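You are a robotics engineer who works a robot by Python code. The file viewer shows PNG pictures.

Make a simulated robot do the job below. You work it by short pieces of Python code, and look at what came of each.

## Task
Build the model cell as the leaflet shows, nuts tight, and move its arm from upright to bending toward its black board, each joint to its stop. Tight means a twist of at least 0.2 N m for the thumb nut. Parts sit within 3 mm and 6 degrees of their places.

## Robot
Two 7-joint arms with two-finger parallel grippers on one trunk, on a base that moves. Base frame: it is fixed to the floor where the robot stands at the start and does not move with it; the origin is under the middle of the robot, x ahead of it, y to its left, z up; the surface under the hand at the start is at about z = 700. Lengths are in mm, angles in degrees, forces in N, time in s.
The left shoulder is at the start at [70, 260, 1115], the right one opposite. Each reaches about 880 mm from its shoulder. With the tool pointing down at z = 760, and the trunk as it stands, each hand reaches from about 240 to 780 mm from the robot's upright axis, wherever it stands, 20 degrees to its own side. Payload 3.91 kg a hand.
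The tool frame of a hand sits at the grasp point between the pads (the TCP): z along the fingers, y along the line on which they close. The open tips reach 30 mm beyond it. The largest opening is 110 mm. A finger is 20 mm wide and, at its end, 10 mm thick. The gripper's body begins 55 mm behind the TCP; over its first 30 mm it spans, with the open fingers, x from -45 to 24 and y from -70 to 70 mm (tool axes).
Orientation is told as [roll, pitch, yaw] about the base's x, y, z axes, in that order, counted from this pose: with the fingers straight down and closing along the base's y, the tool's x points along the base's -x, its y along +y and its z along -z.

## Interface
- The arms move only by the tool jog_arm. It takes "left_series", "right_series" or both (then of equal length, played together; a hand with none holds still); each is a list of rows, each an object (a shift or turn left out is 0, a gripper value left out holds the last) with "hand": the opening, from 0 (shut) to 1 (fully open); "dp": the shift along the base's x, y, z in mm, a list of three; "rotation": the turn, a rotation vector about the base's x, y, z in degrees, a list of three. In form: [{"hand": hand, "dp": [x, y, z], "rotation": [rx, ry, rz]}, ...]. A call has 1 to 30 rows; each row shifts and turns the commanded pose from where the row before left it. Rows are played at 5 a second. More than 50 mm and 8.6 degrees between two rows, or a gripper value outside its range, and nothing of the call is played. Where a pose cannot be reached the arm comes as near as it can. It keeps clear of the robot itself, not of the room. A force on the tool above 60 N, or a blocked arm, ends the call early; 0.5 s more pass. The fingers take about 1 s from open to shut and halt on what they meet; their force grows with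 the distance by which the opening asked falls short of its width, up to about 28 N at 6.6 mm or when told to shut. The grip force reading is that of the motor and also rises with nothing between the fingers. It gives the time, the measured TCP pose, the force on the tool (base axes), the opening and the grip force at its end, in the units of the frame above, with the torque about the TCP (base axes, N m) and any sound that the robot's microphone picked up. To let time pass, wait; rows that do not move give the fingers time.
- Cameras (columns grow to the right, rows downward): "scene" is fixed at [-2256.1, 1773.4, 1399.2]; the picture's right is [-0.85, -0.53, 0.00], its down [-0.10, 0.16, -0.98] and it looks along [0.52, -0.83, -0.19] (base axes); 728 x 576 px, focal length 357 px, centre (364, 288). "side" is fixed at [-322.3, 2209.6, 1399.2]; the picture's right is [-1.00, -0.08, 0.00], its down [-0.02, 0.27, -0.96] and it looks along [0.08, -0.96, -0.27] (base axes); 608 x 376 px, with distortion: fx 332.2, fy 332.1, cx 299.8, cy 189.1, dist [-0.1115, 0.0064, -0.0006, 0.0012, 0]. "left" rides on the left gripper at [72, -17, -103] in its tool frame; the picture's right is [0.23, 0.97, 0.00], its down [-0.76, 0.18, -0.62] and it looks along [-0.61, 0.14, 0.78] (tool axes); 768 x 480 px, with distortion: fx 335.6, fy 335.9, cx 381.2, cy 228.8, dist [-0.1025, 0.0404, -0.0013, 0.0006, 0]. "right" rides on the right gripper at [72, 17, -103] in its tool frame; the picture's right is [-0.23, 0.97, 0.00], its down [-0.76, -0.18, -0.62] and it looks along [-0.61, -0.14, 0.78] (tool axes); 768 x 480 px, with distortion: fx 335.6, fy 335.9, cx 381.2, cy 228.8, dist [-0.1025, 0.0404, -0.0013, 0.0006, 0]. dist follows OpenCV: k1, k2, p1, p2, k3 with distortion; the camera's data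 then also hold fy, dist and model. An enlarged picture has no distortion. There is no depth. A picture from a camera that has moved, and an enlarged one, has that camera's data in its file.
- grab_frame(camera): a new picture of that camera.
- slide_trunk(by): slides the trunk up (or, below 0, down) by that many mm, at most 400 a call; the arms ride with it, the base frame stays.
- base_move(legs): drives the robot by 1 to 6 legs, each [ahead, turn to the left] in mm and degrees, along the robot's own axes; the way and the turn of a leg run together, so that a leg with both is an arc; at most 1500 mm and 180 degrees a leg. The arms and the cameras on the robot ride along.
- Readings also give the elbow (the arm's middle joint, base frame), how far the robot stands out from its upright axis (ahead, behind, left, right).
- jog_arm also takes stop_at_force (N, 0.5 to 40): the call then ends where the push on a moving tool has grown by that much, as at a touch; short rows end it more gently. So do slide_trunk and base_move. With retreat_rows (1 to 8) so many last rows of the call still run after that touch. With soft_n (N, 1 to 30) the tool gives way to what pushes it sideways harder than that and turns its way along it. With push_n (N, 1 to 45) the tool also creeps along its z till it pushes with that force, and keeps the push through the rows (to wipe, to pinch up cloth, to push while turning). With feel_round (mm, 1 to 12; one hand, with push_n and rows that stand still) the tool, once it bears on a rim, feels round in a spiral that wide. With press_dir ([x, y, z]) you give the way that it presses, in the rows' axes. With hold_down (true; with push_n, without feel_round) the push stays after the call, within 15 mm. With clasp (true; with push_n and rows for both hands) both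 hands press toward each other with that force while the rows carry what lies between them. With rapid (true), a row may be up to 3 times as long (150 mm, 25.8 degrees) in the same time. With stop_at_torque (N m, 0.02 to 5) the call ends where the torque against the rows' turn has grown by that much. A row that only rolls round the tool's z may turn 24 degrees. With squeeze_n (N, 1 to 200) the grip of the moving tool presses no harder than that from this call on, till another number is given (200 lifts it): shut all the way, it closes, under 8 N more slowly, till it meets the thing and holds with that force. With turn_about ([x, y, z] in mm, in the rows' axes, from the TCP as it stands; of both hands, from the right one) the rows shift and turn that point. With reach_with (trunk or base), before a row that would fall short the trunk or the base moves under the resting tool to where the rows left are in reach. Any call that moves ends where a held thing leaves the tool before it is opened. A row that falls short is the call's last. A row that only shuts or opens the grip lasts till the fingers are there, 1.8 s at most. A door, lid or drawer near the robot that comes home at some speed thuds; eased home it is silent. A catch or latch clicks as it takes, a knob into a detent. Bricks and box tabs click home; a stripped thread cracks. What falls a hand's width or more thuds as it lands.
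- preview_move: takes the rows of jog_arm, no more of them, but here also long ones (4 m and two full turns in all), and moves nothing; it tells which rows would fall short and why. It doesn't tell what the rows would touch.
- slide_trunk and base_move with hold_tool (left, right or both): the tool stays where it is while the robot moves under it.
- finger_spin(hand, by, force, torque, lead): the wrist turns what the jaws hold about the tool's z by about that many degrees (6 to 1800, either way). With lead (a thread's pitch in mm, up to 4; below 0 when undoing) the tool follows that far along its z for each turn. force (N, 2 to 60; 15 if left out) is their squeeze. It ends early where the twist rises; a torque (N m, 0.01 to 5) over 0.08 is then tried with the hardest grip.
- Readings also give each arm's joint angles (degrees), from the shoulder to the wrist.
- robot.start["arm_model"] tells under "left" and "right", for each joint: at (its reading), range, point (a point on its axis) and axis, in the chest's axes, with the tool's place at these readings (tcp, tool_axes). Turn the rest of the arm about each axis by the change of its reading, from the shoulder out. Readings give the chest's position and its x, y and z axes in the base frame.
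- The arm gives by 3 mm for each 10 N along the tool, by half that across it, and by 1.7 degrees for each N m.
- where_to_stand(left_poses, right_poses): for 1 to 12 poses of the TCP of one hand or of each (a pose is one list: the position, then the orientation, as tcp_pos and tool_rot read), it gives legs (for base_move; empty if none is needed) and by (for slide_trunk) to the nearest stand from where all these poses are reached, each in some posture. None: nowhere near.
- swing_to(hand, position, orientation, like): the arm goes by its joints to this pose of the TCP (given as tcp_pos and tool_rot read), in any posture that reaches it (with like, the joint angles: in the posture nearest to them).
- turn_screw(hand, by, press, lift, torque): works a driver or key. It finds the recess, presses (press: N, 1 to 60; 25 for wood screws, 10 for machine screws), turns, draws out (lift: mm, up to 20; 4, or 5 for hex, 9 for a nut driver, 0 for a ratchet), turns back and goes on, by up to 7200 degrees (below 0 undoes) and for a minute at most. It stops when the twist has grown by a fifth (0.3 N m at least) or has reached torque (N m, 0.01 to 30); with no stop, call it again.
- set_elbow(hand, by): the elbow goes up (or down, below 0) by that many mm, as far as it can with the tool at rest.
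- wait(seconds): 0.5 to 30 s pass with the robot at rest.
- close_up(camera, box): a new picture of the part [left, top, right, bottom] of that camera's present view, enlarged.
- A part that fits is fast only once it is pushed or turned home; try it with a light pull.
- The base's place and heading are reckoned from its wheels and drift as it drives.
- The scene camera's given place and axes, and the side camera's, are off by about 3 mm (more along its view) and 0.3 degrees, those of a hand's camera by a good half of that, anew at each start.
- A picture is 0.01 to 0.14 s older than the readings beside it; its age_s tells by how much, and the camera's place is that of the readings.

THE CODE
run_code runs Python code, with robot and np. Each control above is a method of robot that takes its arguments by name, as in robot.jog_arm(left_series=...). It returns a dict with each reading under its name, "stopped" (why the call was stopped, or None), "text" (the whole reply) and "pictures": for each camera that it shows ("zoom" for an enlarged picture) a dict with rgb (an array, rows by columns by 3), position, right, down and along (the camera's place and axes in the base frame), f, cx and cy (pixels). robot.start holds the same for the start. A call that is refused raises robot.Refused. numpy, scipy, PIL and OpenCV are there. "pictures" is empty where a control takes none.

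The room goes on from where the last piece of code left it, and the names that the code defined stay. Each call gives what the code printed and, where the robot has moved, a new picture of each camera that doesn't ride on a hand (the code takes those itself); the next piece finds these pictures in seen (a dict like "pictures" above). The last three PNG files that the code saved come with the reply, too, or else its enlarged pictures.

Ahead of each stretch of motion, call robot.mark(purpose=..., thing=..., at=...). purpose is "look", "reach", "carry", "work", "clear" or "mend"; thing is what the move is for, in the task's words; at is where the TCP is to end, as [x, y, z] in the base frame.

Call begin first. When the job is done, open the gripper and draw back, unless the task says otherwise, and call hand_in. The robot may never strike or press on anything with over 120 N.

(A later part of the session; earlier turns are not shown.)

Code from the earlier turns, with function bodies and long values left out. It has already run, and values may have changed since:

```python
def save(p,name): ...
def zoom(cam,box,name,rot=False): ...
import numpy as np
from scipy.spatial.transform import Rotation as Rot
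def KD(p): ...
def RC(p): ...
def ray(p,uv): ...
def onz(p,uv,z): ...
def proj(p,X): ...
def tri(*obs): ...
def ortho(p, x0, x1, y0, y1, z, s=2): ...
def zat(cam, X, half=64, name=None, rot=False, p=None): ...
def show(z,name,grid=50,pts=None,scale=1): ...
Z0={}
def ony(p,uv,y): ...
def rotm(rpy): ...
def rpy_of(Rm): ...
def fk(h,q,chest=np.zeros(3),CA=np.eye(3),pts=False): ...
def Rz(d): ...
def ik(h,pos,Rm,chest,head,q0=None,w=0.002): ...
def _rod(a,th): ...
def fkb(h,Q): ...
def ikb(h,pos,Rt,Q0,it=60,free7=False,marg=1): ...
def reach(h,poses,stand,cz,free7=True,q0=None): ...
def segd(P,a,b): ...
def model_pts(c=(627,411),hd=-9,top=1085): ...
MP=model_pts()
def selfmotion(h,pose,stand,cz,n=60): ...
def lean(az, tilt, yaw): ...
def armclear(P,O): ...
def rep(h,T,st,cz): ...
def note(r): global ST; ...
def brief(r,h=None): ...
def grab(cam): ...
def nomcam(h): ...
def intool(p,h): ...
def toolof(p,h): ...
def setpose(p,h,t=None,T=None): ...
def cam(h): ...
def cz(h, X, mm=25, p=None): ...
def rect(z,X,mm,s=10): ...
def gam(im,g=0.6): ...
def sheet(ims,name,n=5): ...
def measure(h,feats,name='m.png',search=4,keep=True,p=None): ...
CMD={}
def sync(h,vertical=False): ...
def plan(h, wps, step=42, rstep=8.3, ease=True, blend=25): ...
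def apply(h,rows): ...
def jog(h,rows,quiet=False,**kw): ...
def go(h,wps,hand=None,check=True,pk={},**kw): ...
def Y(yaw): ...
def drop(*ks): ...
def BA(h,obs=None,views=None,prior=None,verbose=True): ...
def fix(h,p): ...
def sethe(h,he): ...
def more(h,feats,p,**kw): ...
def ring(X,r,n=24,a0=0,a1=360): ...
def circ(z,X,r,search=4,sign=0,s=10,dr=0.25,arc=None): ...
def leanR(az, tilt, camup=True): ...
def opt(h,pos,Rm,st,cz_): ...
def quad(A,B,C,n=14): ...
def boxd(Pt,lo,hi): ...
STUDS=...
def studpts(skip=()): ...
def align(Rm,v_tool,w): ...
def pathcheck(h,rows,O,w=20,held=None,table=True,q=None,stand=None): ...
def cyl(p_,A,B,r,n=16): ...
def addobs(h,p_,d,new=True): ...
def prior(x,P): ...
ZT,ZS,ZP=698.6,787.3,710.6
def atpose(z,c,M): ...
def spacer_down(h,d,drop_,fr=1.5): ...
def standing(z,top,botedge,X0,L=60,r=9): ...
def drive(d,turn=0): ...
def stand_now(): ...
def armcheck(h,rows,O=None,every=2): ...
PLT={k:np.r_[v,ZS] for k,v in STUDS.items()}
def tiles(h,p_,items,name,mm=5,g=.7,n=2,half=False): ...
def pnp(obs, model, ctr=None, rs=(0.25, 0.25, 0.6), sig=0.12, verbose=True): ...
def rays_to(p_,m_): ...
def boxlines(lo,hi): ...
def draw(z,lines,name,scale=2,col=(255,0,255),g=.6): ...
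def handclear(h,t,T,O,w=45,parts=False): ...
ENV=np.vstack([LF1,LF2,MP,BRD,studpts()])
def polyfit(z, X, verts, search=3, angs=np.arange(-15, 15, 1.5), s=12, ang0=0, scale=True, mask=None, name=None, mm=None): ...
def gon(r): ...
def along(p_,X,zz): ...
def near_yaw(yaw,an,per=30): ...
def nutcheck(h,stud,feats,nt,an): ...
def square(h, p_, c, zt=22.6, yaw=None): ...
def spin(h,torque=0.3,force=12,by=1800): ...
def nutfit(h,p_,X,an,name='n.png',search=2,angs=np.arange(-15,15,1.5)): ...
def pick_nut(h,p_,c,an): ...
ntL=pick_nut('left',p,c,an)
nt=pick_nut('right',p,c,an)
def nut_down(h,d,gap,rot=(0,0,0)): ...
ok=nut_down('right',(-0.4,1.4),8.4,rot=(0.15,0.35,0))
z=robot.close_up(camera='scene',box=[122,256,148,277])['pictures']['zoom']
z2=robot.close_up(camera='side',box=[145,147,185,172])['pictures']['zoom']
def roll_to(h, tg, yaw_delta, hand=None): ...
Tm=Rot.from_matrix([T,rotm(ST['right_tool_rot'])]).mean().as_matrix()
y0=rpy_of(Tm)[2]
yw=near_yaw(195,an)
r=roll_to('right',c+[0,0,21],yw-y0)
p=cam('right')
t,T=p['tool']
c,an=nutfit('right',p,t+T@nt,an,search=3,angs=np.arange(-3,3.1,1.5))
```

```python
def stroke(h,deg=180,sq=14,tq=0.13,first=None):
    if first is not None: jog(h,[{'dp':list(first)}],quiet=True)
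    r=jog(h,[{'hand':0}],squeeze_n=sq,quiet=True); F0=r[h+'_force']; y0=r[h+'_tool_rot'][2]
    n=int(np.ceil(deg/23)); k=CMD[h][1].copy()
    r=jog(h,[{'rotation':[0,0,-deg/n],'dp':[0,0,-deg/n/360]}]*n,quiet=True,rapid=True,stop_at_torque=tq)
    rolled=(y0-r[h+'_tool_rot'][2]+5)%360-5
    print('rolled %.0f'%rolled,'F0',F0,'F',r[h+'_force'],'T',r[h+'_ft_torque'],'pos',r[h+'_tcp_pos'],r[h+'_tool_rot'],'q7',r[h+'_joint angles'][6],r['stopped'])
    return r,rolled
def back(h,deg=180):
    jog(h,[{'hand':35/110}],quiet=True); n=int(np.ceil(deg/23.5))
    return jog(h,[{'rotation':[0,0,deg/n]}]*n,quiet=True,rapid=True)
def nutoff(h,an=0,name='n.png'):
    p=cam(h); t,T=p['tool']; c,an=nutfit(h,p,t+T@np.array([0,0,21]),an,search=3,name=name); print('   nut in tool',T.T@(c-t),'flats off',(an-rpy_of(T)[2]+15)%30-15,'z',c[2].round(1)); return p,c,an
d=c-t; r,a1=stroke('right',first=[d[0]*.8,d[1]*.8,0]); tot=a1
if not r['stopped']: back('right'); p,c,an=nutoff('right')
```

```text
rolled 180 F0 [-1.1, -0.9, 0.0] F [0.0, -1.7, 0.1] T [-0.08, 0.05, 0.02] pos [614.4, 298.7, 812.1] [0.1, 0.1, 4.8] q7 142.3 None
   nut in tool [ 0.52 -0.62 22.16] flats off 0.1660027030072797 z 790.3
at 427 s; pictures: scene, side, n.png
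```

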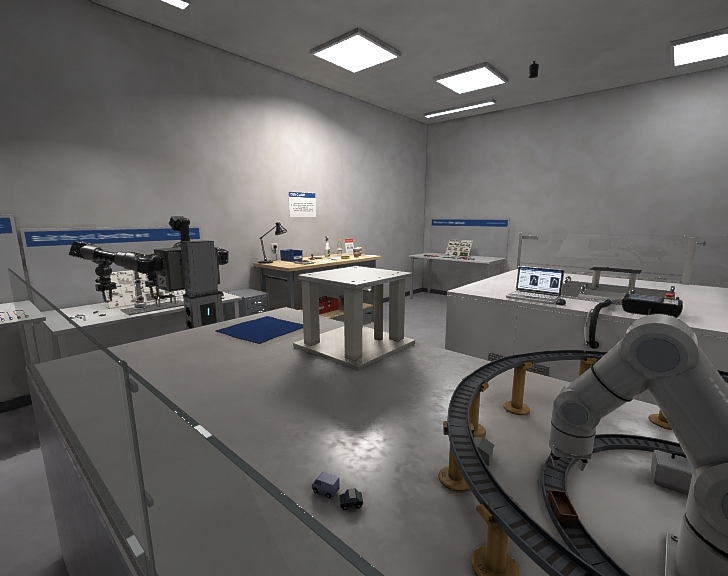

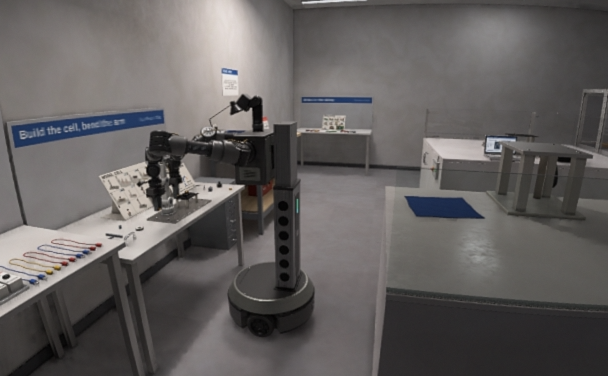

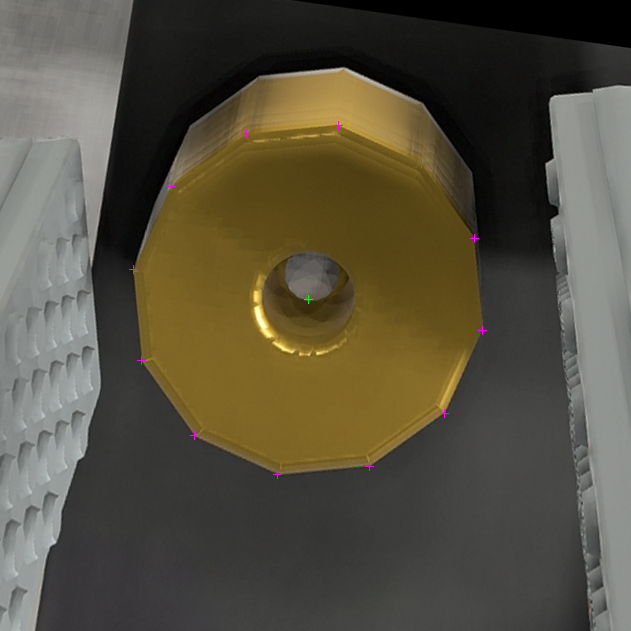

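```python
def run_on(h,deg,nmax):
    tot=0
    for i in range(nmax):
        r,a_=stroke(h,deg); tot+=a_
        if r['stopped']: break
        p=cam(h); t,T=p['tool']; c,an=nutfit(h,p,t+T@np.array([0,0,21.5]),0,search=3); off=(an-rpy_of(T)[2]+15)%30-15; print('   in tool',T.T@(c-t),'flats off %.1f'%off)
        if abs(off)>6: print('not following'); break
        back(h,deg)
    print('total',tot); return r
r=run_on('right',180,6)
p,c,an=nutoff('right')
```

```text
rolled 180 F0 [2.1, 0.8, 0.9] F [3.1, 1.8, 2.3] T [0.0, -0.02, -0.03] pos [614.6, 298.5, 812.1] [0.3, -0.3, 4.6] q7 141.0 None
   in tool [ 0.43 -0.   21.65] flats off 2.5
rolled 180 F0 [-0.3, -0.8, 0.1] F [1.7, 1.9, 1.0] T [0.0, -0.04, -0.05] pos [614.5, 300.4, 811.5] [0.3, -0.2, 4.6] q7 141.3 None
   in tool [ 0.3  -0.01 21.33] flats off 2.4
rolled 180 F0 [-0.4, -0.3, 0.4] F [-0.6, -1.0, -0.1] T [0.05, 0.03, 0.01] pos [613.1, 299.1, 809.9] [0.3, 0.0, 4.8] q7 140.3 None
   in tool [-0.31  0.   20.7 ] flats off 2.4
rolled 180 F0 [0.2, -0.8, 0.4] F [0.6, 1.4, 0.9] T [-0.06, 0.0, -0.04] pos [614.4, 299.8, 809.5] [0.2, -0.2, 4.7] q7 141.8 None
   in tool [ 0.7  -0.03 20.38] flats off 4.0
right pos [614.6, 298.7, 807.1] rot [0.0, 0.1, 39.2] F [-0.8, -0.4, -0.3] T [-0.04, -0.02, -0.12] w 23.6 g 9.5 q [95.9, -14.5, -116.6, 47.4, -72.5, 23.1, 108.3] elb [423.1, 159.7, 1120.5]
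t 455.3 base [11.3, 348.0, -6.3] chest [13.1, 345.1, 1098.4] stopped stopped in row 8 (right hand): the torque grew by the amount asked; the commanded pose is now the measured one
["right joints allow a turn about the tool's z of: [70.0, -310.0]", 'stopped in row 8 (right hand): the torque grew by the amount asked; the commanded pose is now the measured one']
  off cmd [-0.06  0.51 -0.43]
rolled 146 F0 [-1.4, 0.3, 0.4] F [-0.8, -0.4, -0.3] T [-0.04, -0.02, -0.12] pos [614.6, 298.7, 807.1] [0.0, 0.1, 39.2] q7 108.3 stopped in row 8 (right hand): the torque grew by the amount asked; the commanded pose is now the measured one
total 866.2
   nut in tool [ 0.39  0.02 19.59] flats off -9.4448665753334 z 789.4
at 455 s; pictures: scene, side, n.png
```

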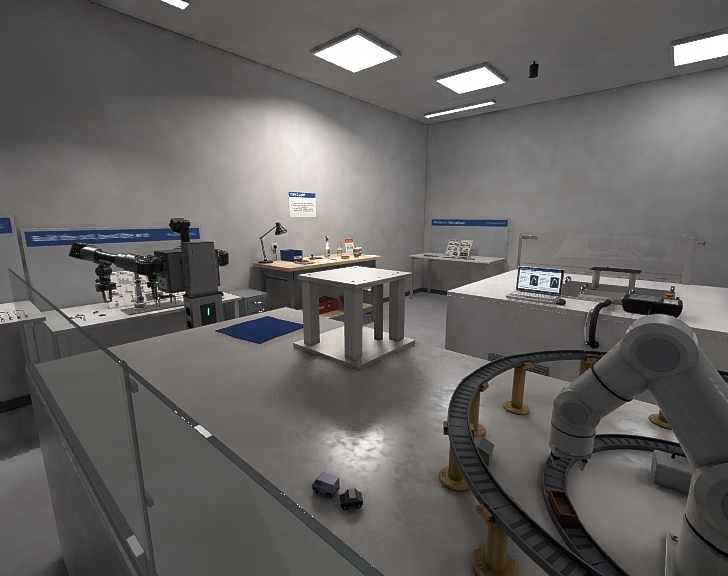

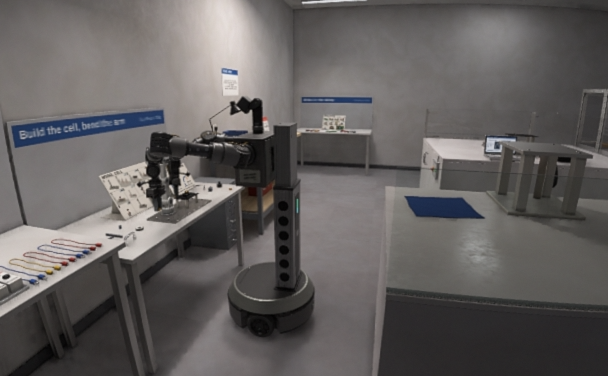

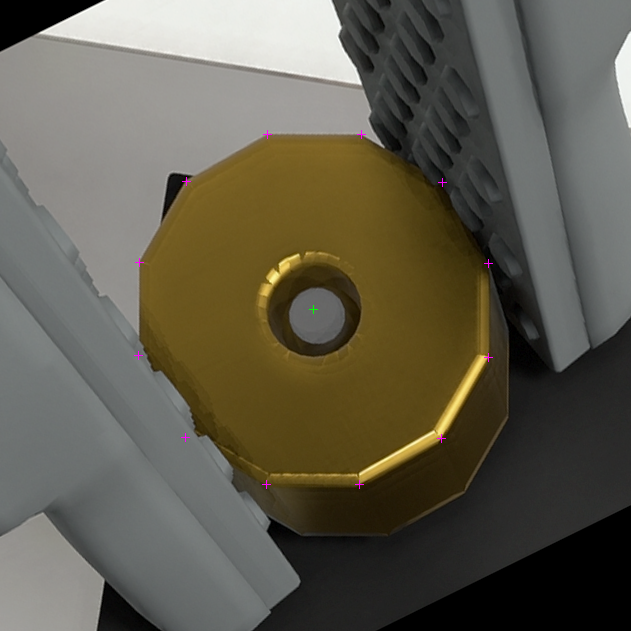

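```python
import inspect
robot.mark(purpose='work',thing='far-left thumb nut: tighten',at=[614.6,298.7,807])
r=jog('right',[{'hand':0}],squeeze_n=200)
T0=r['right_ft_torque'][2]; print(T0)
r=jog('right',[{'rotation':[0,0,-1]}]*25,stop_at_torque=max(0.15,0.32-abs(T0)))
print(r['text'])
p,c,an=nutoff('right')
```

```text
right pos [614.6, 298.7, 807.1] rot [0.0, 0.1, 39.3] F [-1.1, -0.8, 0.6] T [-0.09, -0.07, -0.02] w 23.2 g 26.1 q [95.9, -14.5, -116.7, 47.3, -72.5, 23.2, 108.2] elb [423.1, 159.7, 1120.5]
t 455.6 base [11.3, 348.0, -6.3] chest [13.1, 344.9, 1098.4] stopped None
["right joints allow a turn about the tool's z of: [70.0, -310.0]"]
  off cmd [0. 0. 0.]
-0.02
right pos [614.5, 298.7, 807.1] rot [-0.2, -0.1, 34.8] F [1.3, -0.5, 1.0] T [0.1, 0.05, -0.02] w 22.9 g 26.5 q [95.5, -14.1, -115.1, 47.5, -73.4, 21.5, 112.3] elb [423.3, 157.3, 1119.7]
t 458.3 base [11.2, 348.0, -6.3] chest [13.1, 345.0, 1098.4] stopped stopped in row 6 (right hand): the torque grew by the amount asked; the commanded pose is now the measured one
["right joints allow a turn about the tool's z of: [70.0, -310.0]", 'stopped in row 6 (right hand): the torque grew by the amount asked; the commanded pose is now the measured one']
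  off cmd [-0.1  0.   0. ]
time: 458.3
left_tcp_pos: [552.2, 652.3, 848.3]
left_tool_rot: [0.2, 0.2, 174.4]
left_force: [0.6, -0.3, -1.4]
left_ft_torque: [0.0, 0.01, -0.04]
left_grip_width: 24.5
left_grasp_force: 16.3
left_joint angles: [113.2, 46.2, -125.1, 106.4, -68.3, 10.2, -32.0]
left_elbow: [404.2, 816.9, 1191.6]
right_tcp_pos: [614.5, 298.7, 807.1]
right_tool_rot: [-0.2, -0.1, 34.8]
right_force: [1.3, -0.5, 1.0]
right_ft_torque: [0.1, 0.05, -0.02]
right_grip_width: 22.9
right_grasp_force: 26.5
right_joint angles: [95.5, -14.1, -115.1, 47.5, -73.4, 21.5, 112.3]
right_elbow: [423.3, 157.3, 1119.7]
right joints allow a turn about the tool's z of: [70.0, -310.0]
trunk travel left (down, up): [-609.0, 331.0]
robot x, y, heading: [11.2, 348.0, -6.3]
stands out: [658.0, 284.0, 598.0, 329.0]
chest position: [13.1, 345.0, 1098.4]
chest axes: [[0.9936, -0.1132, -0.0001], [0.1132, 0.9936, -0.0002], [0.0002, 0.0002, 1.0]]
stopped in row 6 (right hand): the torque grew by the amount asked; the commanded pose is now the measured one
   nut in tool [ 0.29 -0.01 19.62] flats off -6.073825337156357 z 787.9
at 458 s; pictures: scene, side, n.png
```

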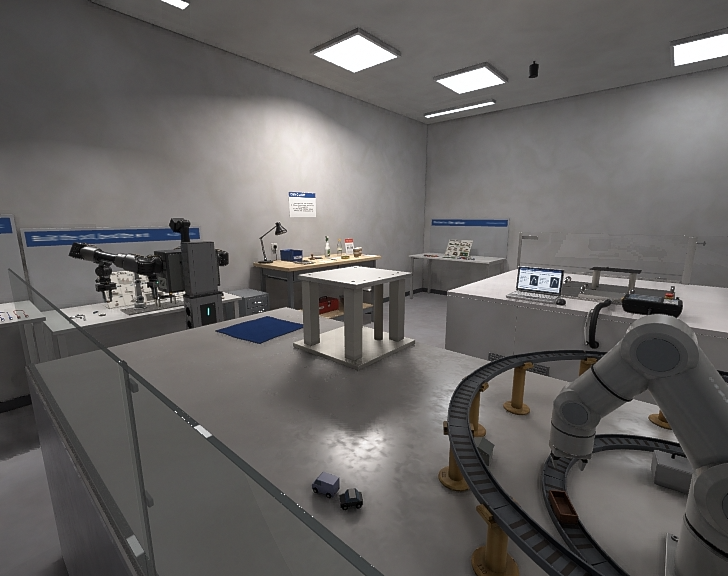

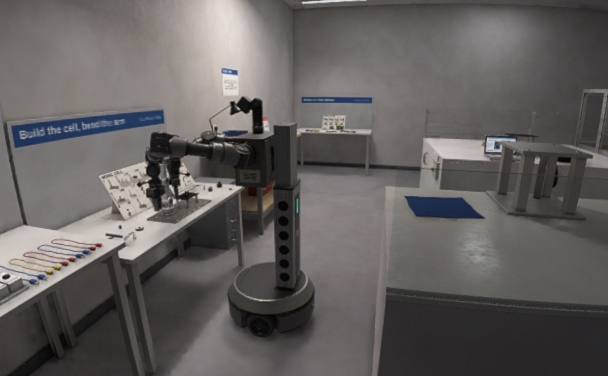

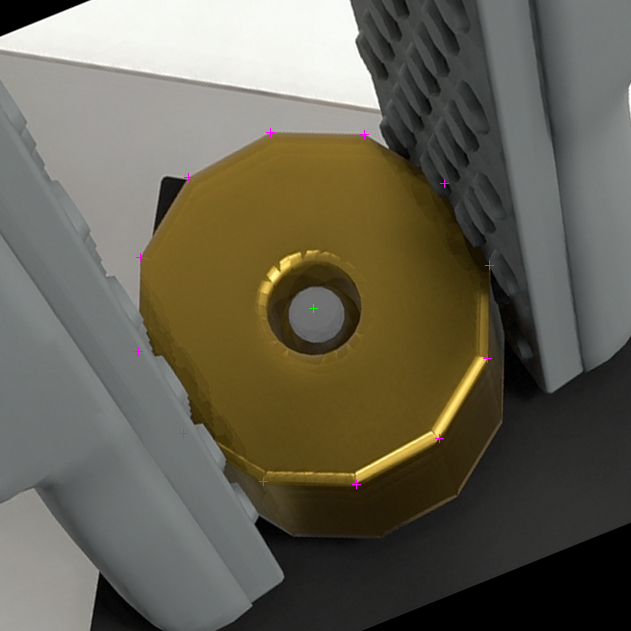

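```python
for i in range(4):
    r=jog('right',[{'rotation':[0,0,-1]}]*2+[{}],quiet=True)
    print(r['right_ft_torque'],r['right_tool_rot'],r['right_force'],r['right_grip_width'])
    if r['right_ft_torque'][2]>0.27: break
p,c,an=nutoff('right'); print(an)
```

```text
[-0.21, -0.04, 0.19] [0.0, -0.1, 33.2] [-1.1, -0.2, -0.3] 22.9
[-0.09, -0.03, 0.36] [0.1, -0.1, 31.4] [2.2, 1.5, 0.0] 22.9
   nut in tool [ 0.44  0.07 19.39] flats off -6.651056504369549 z 787.9
-5.310085766844856
at 460 s; pictures: scene, side, n.png
```

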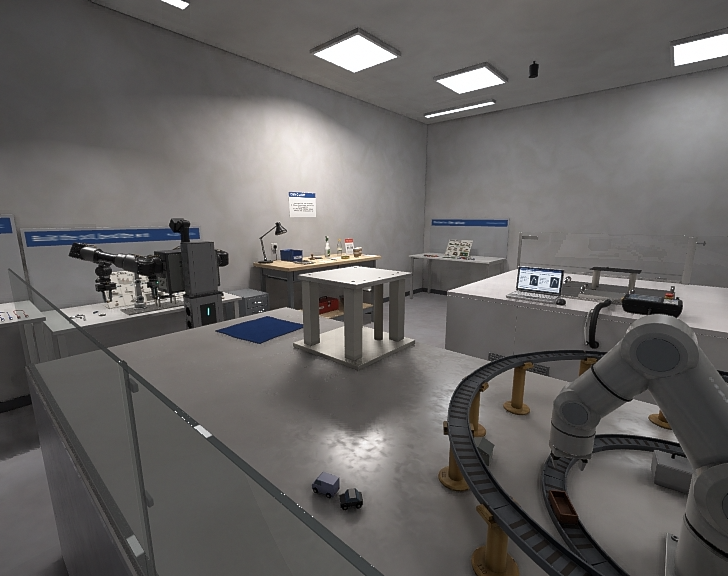

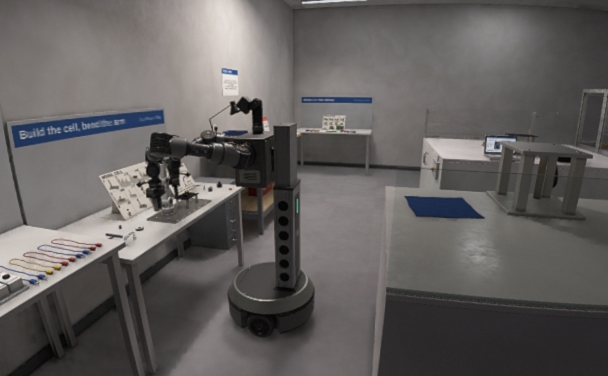

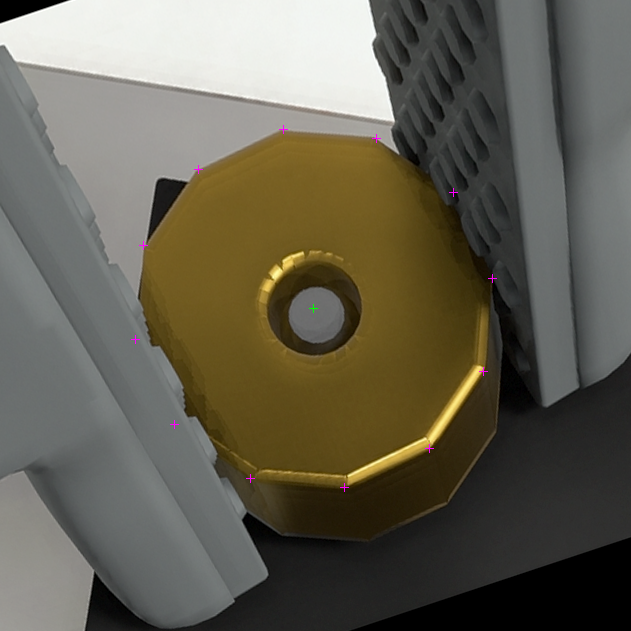

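```python
r=robot.wait(seconds=0.5); note(r); print(r['right_ft_torque'],r['right_force'])
print(ntL)
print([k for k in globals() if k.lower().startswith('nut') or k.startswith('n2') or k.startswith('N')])
print(STUDS, PLT.keys() if hasattr(PLT,'keys') else PLT)
print(ENV.shape, MP.shape)
st,cz_=stand_now()
for yw in [30,60,90,120,150,185,-30,0]:
    print(yw,'nut2',opt('right',[394,-158,733],Y(yw),st,cz_),' | NL',opt('right',[544,307,815],Y(yw),st,cz_))
```

```text
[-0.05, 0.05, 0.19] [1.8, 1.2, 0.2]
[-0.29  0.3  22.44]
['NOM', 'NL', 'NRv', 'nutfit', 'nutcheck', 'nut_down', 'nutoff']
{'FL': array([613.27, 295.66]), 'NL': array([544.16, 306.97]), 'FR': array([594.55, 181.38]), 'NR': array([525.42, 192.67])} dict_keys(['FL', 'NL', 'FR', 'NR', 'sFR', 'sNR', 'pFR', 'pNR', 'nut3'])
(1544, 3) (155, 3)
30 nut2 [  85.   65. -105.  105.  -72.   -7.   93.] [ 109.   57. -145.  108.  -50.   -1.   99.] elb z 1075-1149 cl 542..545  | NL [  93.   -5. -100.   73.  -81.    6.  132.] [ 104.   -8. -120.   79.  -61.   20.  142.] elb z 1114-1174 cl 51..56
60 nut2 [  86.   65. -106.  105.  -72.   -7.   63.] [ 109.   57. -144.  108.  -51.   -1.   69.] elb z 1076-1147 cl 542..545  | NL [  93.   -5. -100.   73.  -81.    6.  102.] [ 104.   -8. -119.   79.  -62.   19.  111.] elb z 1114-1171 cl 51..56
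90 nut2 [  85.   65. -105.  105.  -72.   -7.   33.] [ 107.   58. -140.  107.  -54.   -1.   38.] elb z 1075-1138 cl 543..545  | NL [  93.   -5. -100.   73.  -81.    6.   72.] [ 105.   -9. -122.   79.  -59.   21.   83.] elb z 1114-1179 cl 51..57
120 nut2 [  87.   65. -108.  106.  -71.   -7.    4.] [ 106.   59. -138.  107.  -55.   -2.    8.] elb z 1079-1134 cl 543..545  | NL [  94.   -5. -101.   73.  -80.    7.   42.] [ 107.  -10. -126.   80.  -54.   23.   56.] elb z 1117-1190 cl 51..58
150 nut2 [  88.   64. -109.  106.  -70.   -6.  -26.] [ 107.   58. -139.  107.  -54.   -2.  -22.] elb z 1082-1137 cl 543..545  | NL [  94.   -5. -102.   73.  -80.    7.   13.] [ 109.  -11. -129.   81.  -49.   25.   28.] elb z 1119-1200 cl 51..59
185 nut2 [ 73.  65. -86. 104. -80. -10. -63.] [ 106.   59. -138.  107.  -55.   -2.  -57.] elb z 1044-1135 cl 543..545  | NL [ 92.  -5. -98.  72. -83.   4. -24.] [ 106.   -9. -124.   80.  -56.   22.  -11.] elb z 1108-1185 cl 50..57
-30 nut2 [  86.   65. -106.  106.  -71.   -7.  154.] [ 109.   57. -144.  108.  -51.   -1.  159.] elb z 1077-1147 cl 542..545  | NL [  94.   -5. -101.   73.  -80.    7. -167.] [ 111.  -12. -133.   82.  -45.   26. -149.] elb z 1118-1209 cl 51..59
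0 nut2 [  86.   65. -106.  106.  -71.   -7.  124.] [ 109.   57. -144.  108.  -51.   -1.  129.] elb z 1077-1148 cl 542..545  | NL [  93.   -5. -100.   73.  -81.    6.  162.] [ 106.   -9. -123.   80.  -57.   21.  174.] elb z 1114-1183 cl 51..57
at 461 s; pictures: scene, side
```

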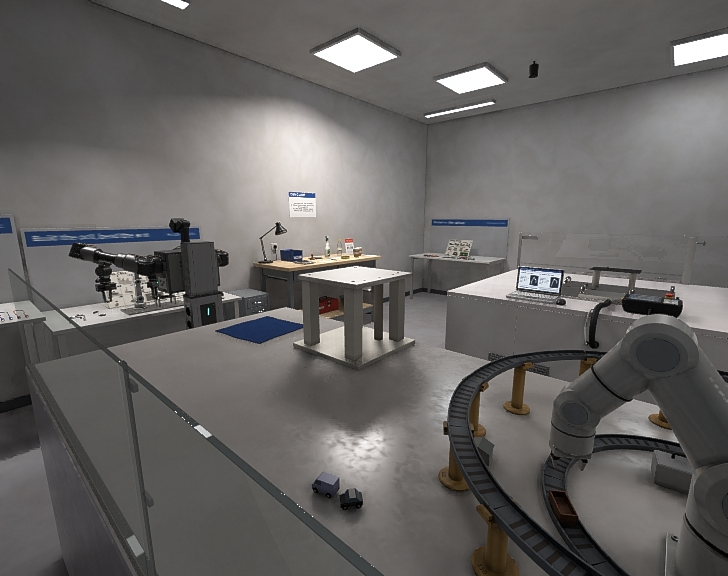

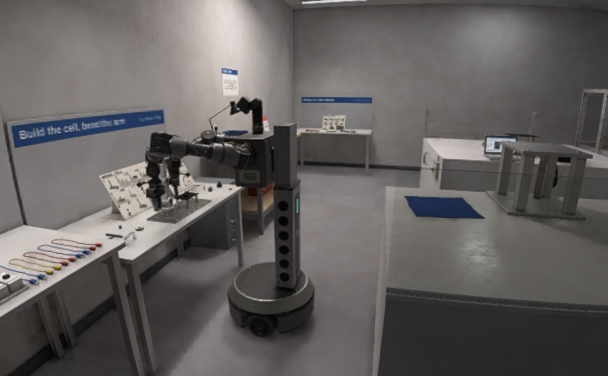

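```python
p,c,an0=nutoff('right',-5); print(an0)
for i in range(3):
    r=jog('right',[{'rotation':[0,0,-1]}]*2+[{}]*3,quiet=True)
    p,c,an=nutoff('right',-5)
    print(r['right_ft_torque'],r['right_tool_rot'],r['right_force'],r['right_grip_width'],'nut angle',an)
    if r['right_ft_torque'][2]>0.3: break
```

```text
nut in tool [ 0.43  0.07 19.42] flats off -6.532806794959789 z 788.3
-5.468834602768444
   nut in tool [ 0.22 -0.01 19.7 ] flats off -4.483241797072594 z 788.1
[-0.05, -0.11, 0.26] [-0.1, -0.1, 29.3] [3.0, 0.8, 0.1] 22.9 nut angle -5.165456231743611
   nut in tool [ 0.24  0.04 19.64] flats off -4.746061315207989 z 789.3
[0.07, -0.12, 0.24] [0.0, -0.2, 27.2] [1.8, 1.8, 0.2] 22.9 nut angle -7.53501263599267
   nut in tool [ 0.22  0.03 19.64] flats off -4.769641496218483 z 789.6
[0.25, -0.02, 0.3] [0.1, -0.2, 25.4] [2.3, 0.5, 0.6] 23.3 nut angle -9.434633489508752
at 464 s; pictures: scene, side, n.png
```

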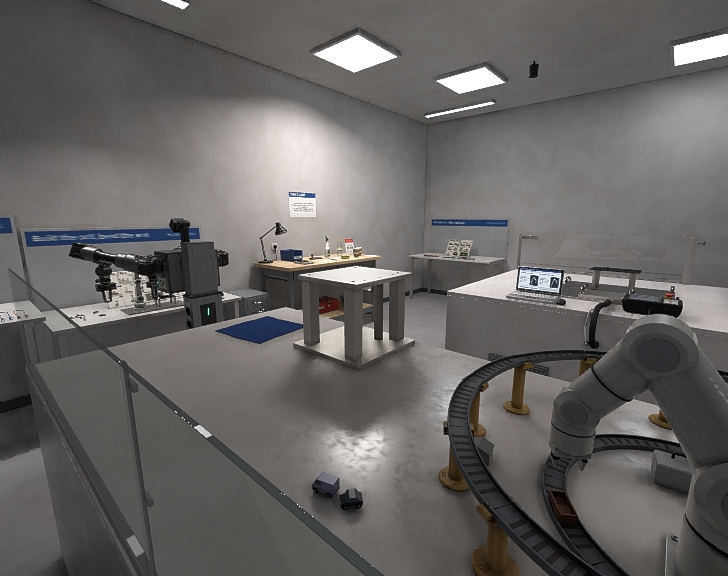

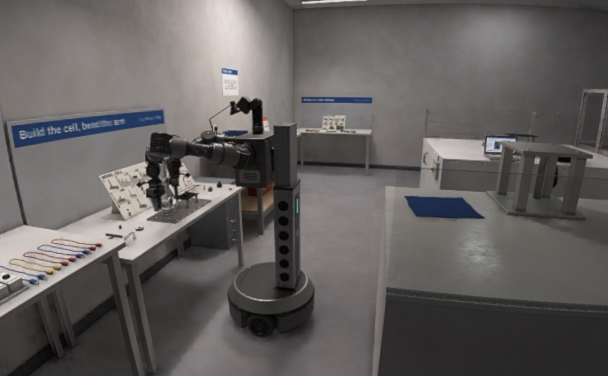

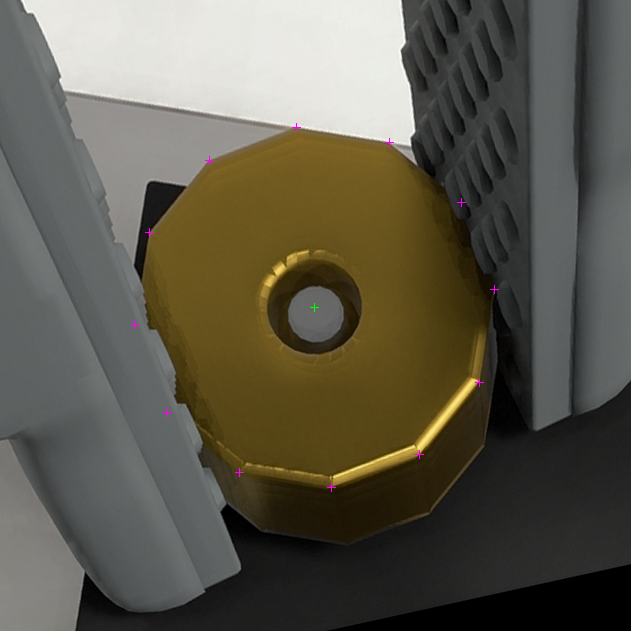

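```python
r=jog('right',[{'rotation':[0,0,-1.5]}]*3+[{}]*3,quiet=True); print(r['right_ft_torque'],r['right_tool_rot'])
p,c,an=nutoff('right',-12); print(an,c)
FLnut=c.copy()
rows=plan('right',[((614.6,298.7,850),None),((560,200,860),Y(40)),((420,-120,800),Y(90)),((394,-158,775),Y(100))])
pathcheck('right',rows,ENV); armcheck('right',rows)
print(robot.preview_move(right_series=rows)['text'][:300])
```

```text
[0.1, 0.04, 0.26] [0.0, -0.2, 20.9]
   nut in tool [-0.35 -0.01 19.9 ] flats off -0.5343760673421514 z 788.8
-9.570195267201992 [612.84 299.44 788.83]
clearance along path [11, 34, 51, 44, 38, 45, 67, 100, 138, 175, 205, 233, 261, 278, 280]
arm clearance ['32..35', '100..100', '177..178', '253..255', '330..331', '407..408', '483..486', '537..540']
every row is in reach
at 465 s; pictures: scene, side, n.png
```

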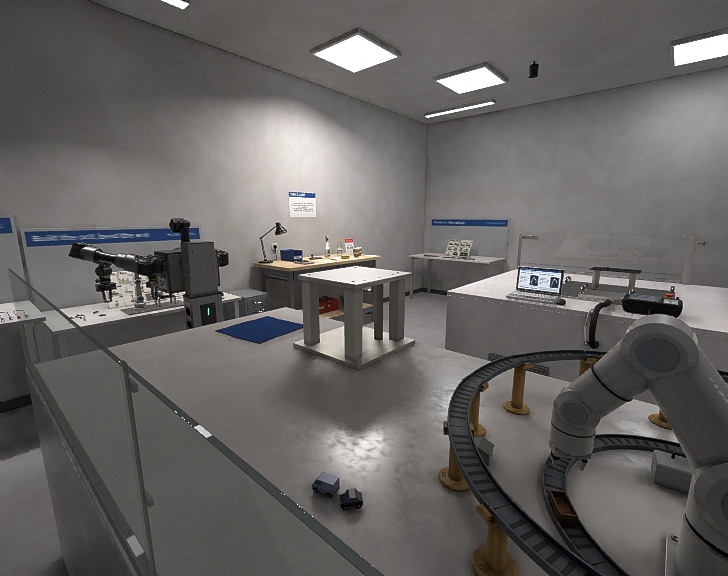

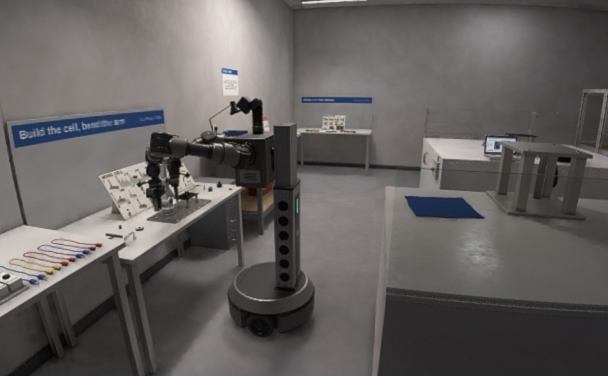

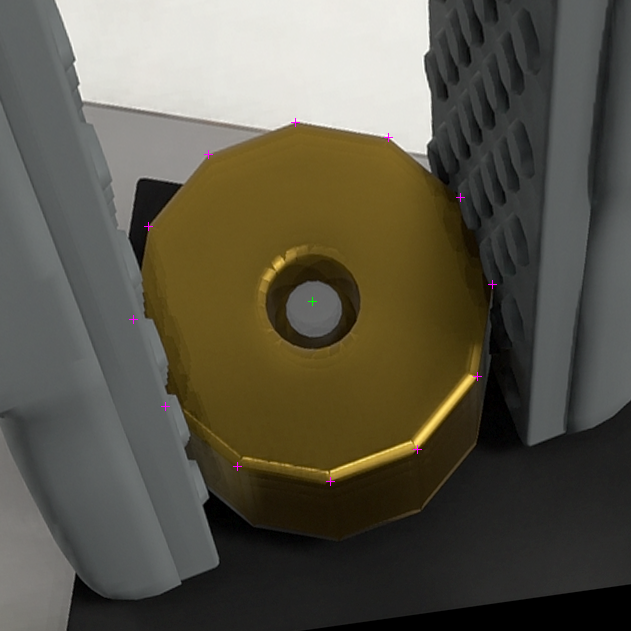

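```python
robot.mark(purpose='clear',thing='far-left thumb nut',at=[614,298,850])
jog('right',[{'hand':42/110}],quiet=True)
robot.mark(purpose='reach',thing='thumb nut for the near-left stud',at=[394,-158,733])
rows=plan('right',[((612,296,852),None),((560,200,860),Y(24)),((420,-120,800),Y(30)),((394,-158,770),Y(30))])
r=jog('right',rows)
p=cam('right'); pN2=p
show(p,'a.png')
c2,an2=nutfit('right',p,np.array([394,-158,712.5]),0,search=9); print(c2,an2)
c2,an2=nutfit('right',p,np.r_[c2[:2],712.5],an2,search=2); print(c2,an2)
```

```text
right pos [392.1, -156.2, 768.3] rot [0.1, 0.2, 29.9] F [0.6, 0.5, 0.0] T [0.05, 0.0, -0.03] w 41.5 g 0.1 q [101.9, 63.0, -123.6, 109.2, -66.7, -2.2, 97.7] elb [208.0, -265.2, 1128.6]
t 470.4 base [11.3, 348.0, -6.3] chest [13.4, 345.2, 1106.0] stopped None
["right joints allow a turn about the tool's z of: [70.0, -270.0]"]
  off cmd [-1.9  1.8 -1.7]
[ 394.69 -157.62  712.45] 11.147384711897404
[ 394.63 -157.63  712.53] 11.425222478910595
at 470 s; pictures: scene, side, a.png, n.png
```

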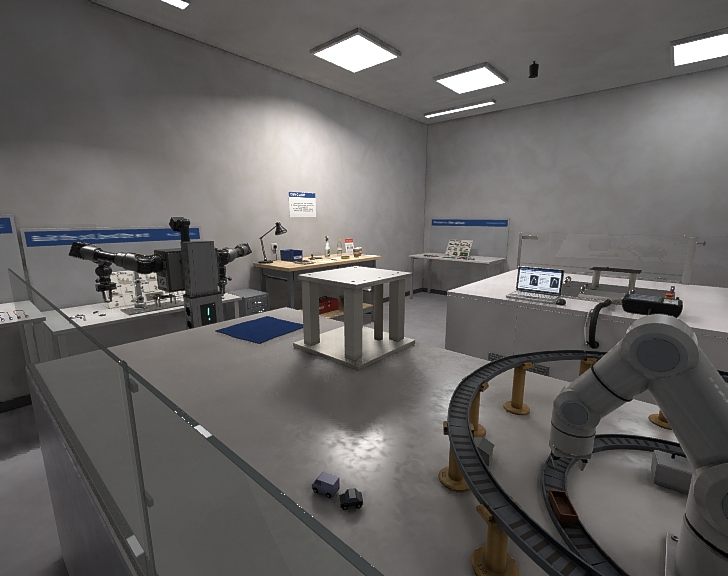

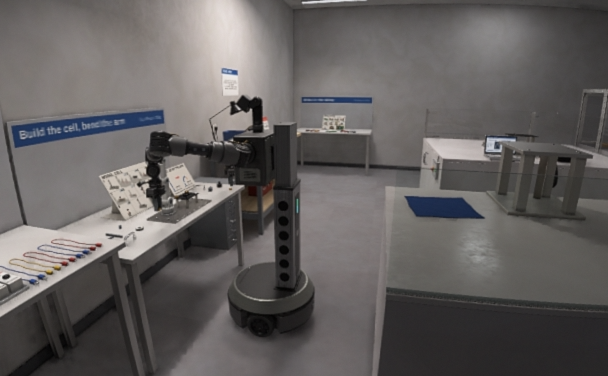

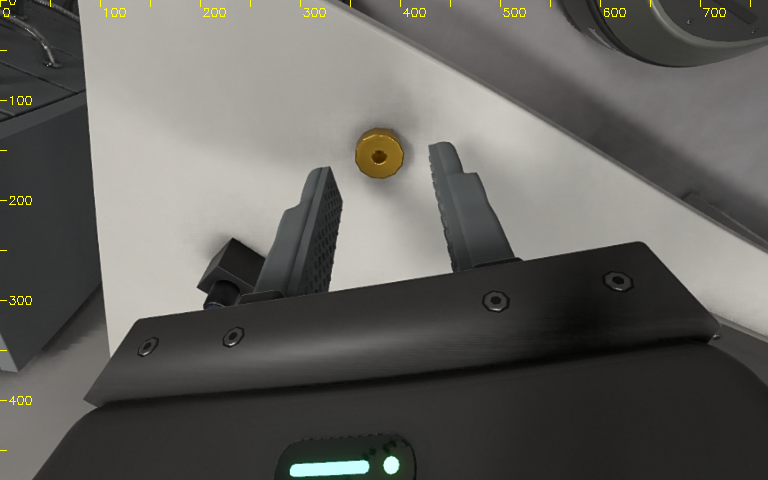

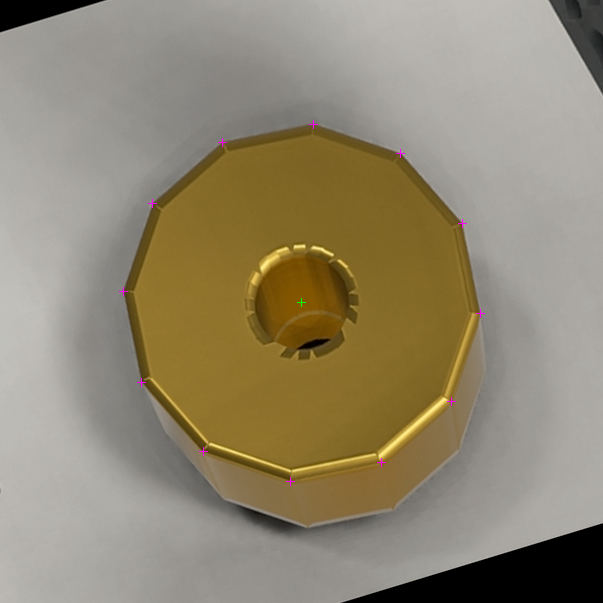

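```python
robot.mark(purpose='reach',thing='thumb nut for the near-left stud',at=[394.6,-157.6,733.3])
ntR=pick_nut('right',pN2,c2,an2)
p=cam('right'); show(p,'a.png')
st,cz_=stand_now()
for yw in [180,-150,-120,-99,-60,-30,0,30,60,90,120,150]:
    print(yw,'NR left',opt('left',[525.4,192.7,812],Y(yw),st,cz_),'hand',round(handclear('left',np.array([525.4,192.7,807]),Y(yw),MP,35)))
```

```text
before [-0.16  1.23 24.39]
right pos [397.2, -156.7, 737.5] rot [0.1, -0.2, 41.4] F [-0.2, 1.2, 0.1] T [-0.02, 0.02, -0.01] w 24.1 g 10.6 q [94.2, 61.9, -121.1, 105.0, -62.8, -4.9, 83.5] elb [219.2, -262.2, 1113.2]
t 473.5 base [11.3, 348.0, -6.3] chest [12.5, 345.2, 1113.8] stopped None
["right joints allow a turn about the tool's z of: [90.0, -260.0]"]
  off cmd [ 3.29 -0.23  4.17]
nut in tool [-0.46 -0.06 24.44]
180 NR left [  92.  -18. -104.   57.  -79.    9.   -8.] [ 105.  -22. -130.   67.  -51.   29.   11.] elb z 1118-1183 cl 77..117 hand 152
-150 NR left [  91.  -18. -103.   56.  -80.    9.   21.] [ 103.  -21. -126.   66.  -56.   27.   38.] elb z 1115-1173 cl 76..108 hand 124
-120 NR left [  91.  -18. -102.   56.  -80.    8.   51.] [ 100.  -20. -121.   64.  -62.   24.   64.] elb z 1113-1160 cl 76..98 hand 111
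-99 NR left [  91.  -18. -101.   55.  -81.    7.   71.] [ 100.  -20. -120.   63.  -64.   22.   83.] elb z 1112-1156 cl 76..96 hand 121
-60 NR left [  91.  -18. -101.   55.  -81.    7.  110.] [  98.  -19. -116.   62.  -68.   19.  119.] elb z 1112-1146 cl 75..89 hand 156
-30 NR left [  90.  -18. -100.   55.  -82.    6.  140.] [ 100.  -20. -120.   63.  -63.   23.  153.] elb z 1109-1158 cl 75..96 hand 155
0 NR left [ 89. -18. -98.  54. -83.   4. 169.] [ 105.  -22. -131.   68.  -50.   29. -168.] elb z 1105-1184 cl 74..118 hand 146
30 NR left [  89.  -18.  -98.   54.  -83.    4. -161.] [ 105.  -22. -131.   68.  -50.   29. -138.] elb z 1105-1184 cl 74..118 hand 145
60 NR left [  89.  -18.  -98.   54.  -83.    4. -131.] [ 105.  -22. -131.   68.  -50.   29. -108.] elb z 1105-1184 cl 74..118 hand 168
90 NR left [  89.  -18.  -98.   54.  -83.    4. -101.] [  97.  -19. -114.   61.  -70.   18.  -92.] elb z 1105-1143 cl 74..87 hand 158
120 NR left [ 89. -18. -98.  54. -83.   4. -71.] [  98.  -19. -117.   62.  -67.   20.  -60.] elb z 1105-1149 cl 74..91 hand 142
150 NR left [ 89. -18. -98.  54. -83.   4. -41.] [ 104.  -21. -128.   67.  -54.   28.  -21.] elb z 1105-1178 cl 74..112 hand 154
at 474 s; pictures: scene, side, n.png, a.png
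```

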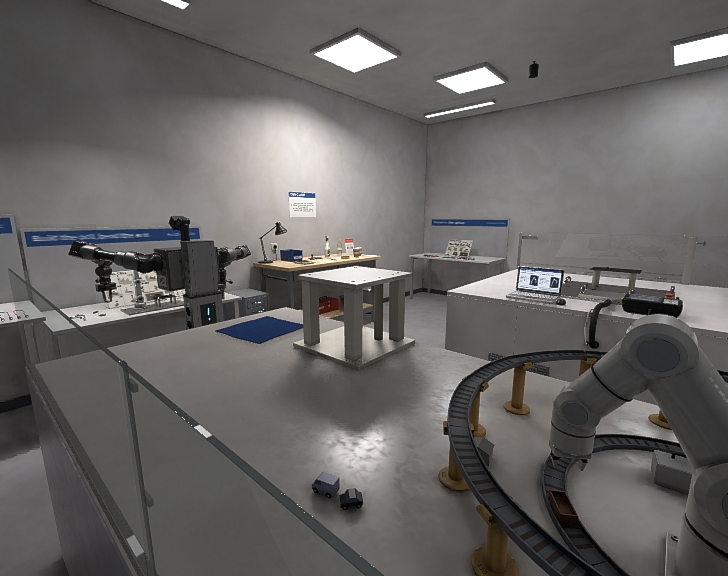

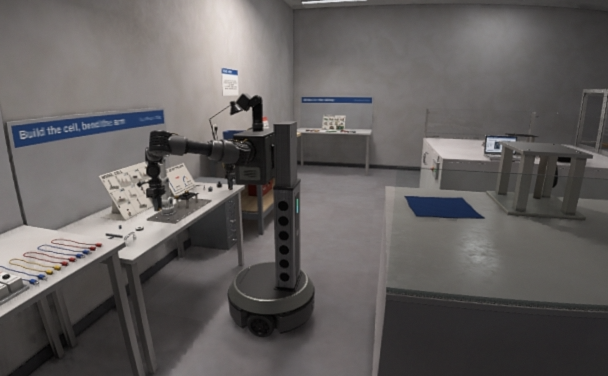

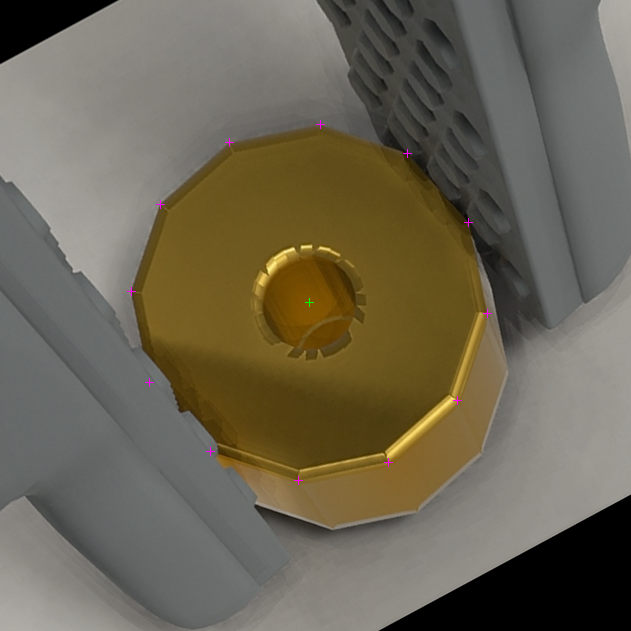

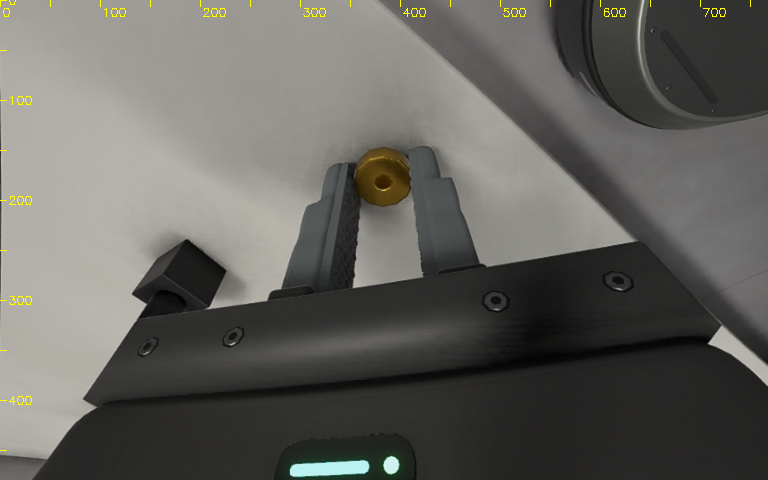

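```python
z=robot.close_up(camera='right',box=[100,225,260,325])['pictures']['zoom']; z=setpose(z,'right',*p['tool']); Z0['cam_low']=z
zz=dict(z); zz['rgb']=gam(z['rgb'],.6); show(zz,'c.png')
jog('right',[{'hand':0}],squeeze_n=20,quiet=True)
NLs=np.array([544.2,307.0])+ (FLnut[:2]-STUDS['FL'])*0.7
print(NLs)
robot.mark(purpose='carry',thing='thumb nut to the near-left stud',at=[NLs[0],NLs[1],826])
sync('right',True)
t=CMD['right'][0]
rows=plan('right',[((t[0],t[1],790),Y(48)),((470,60,860),Y(120)),((535,280,865),Y(178)),((NLs[0],NLs[1],835),Y(185))])
print(len(rows)); pathcheck('right',rows,ENV); armcheck('right',rows)
print(robot.preview_move(right_series=rows)['text'][:300])
```

```text
[543.91 309.64]
19
clearance along path [261, 275, 277, 262, 241, 216, 193, 173, 148, 125, 101, 76, 59, 45, 46, 49, 52, 31, 18]
arm clearance ['537..542', '499..502', '447..449', '396..396', '344..344', '289..289', '224..224', '160..160', '95..95', '47..52']
every row is in reach
at 474 s; pictures: scene, side, c.png
```

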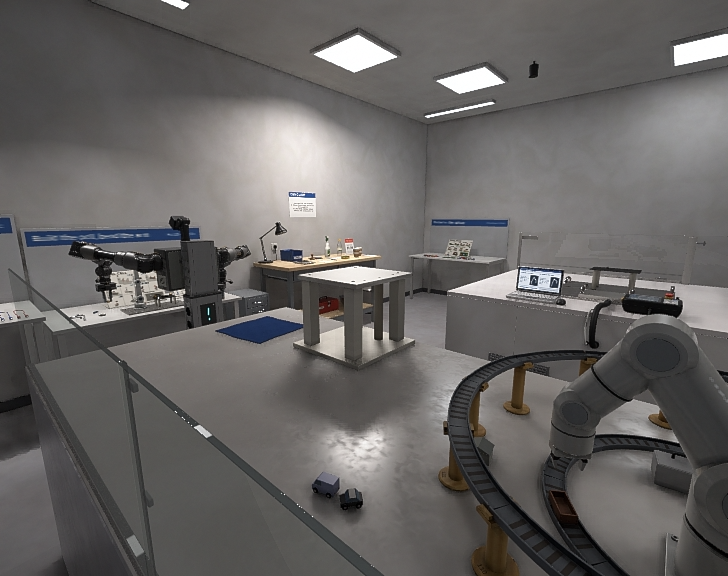

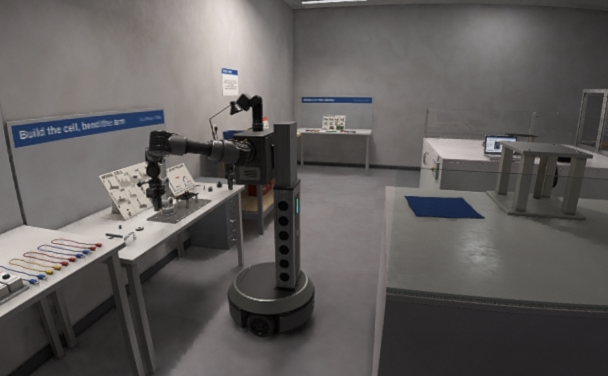

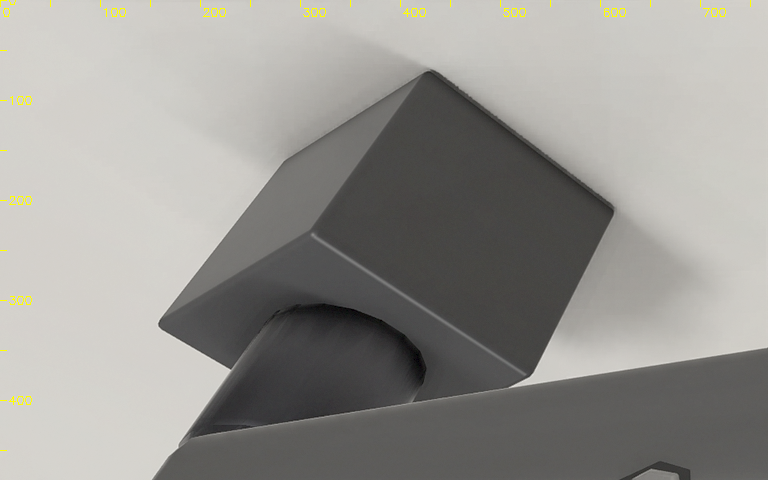

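```python
r=jog('right',rows)
p=cam('right'); t,T=p['tool']
c,an=nutfit('right',p,t+T@ntR,rpy_of(T)[2],search=2,angs=np.arange(-4,4.1,2)); print('nut',c,'in tool',T.T@(c-t))
m=measure('right',{'NL':(np.r_[NLs,ZS],2.0,0,.35)},p=p,search=5,keep=False)
show(p,'a.png')
zc=Z0['cam_low']
B=[onz(zc,q,698.6) for q in [(284,161),(432,69),(613,207)]]; print(B,np.linalg.norm(B[0]-B[1]),np.linalg.norm(B[2]-B[1]))
for hh in [26,28,30,32,34]:
    Tt=[onz(zc,q,698.6+hh) for q in [(160,324),(313,234),(529,376)]]; print(hh,Tt,np.linalg.norm(Tt[0]-Tt[1]),np.linalg.norm(Tt[2]-Tt[1]))
```

```text
right pos [544.1, 310.9, 833.9] rot [0.0, 0.0, -174.8] F [0.7, -0.5, -0.3] T [-0.02, 0.03, 0.02] w 23.3 g 16.9 q [103.1, -8.2, -117.4, 77.7, -63.7, 18.8, -14.5] elb [426.2, 119.0, 1186.6]
t 478.1 base [11.3, 348.0, -6.3] chest [13.2, 344.5, 1113.8] stopped None
["right joints allow a turn about the tool's z of: [190.0, -170.0]"]
  off cmd [ 0.19  1.26 -1.1 ]
nut [541.93 309.74 809.07] in tool [-0.41 -0.07 24.7 ]
NL [546.33 309.65 787.3 ] r 2.51
[array([ 512.66, -247.4 ,  698.6 ]), array([ 486.62, -232.6 ,  698.6 ]), array([ 500.85, -207.52,  698.6 ])] 29.948055569349723 28.835644418582035
26 [array([ 514.5 , -247.64,  724.6 ]), array([ 489.25, -233.29,  724.6 ]), array([ 503.84, -207.51,  724.6 ])] 29.04858075441741 29.62098723071402
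28 [array([ 511.23, -246.66,  726.6 ]), array([ 486.43, -232.57,  726.6 ]), array([ 500.77, -207.25,  726.6 ])] 28.529889558698294 29.09207515012145
30 [array([ 507.97, -245.69,  728.6 ]), array([ 483.61, -231.85,  728.6 ]), array([ 497.69, -206.99,  728.6 ])] 28.01119836297909 28.563163069528795
32 [array([ 504.7 , -244.71,  730.6 ]), array([ 480.8 , -231.13,  730.6 ]), array([ 494.61, -206.73,  730.6 ])] 27.49250716725987 28.034250988936137
34 [array([ 501.43, -243.74,  732.6 ]), array([ 477.98, -230.41,  732.6 ]), array([ 491.54, -206.47,  732.6 ])] 26.973815971540716 27.50533890834351
at 478 s; pictures: scene, side, n.png, m.png, a.png
```

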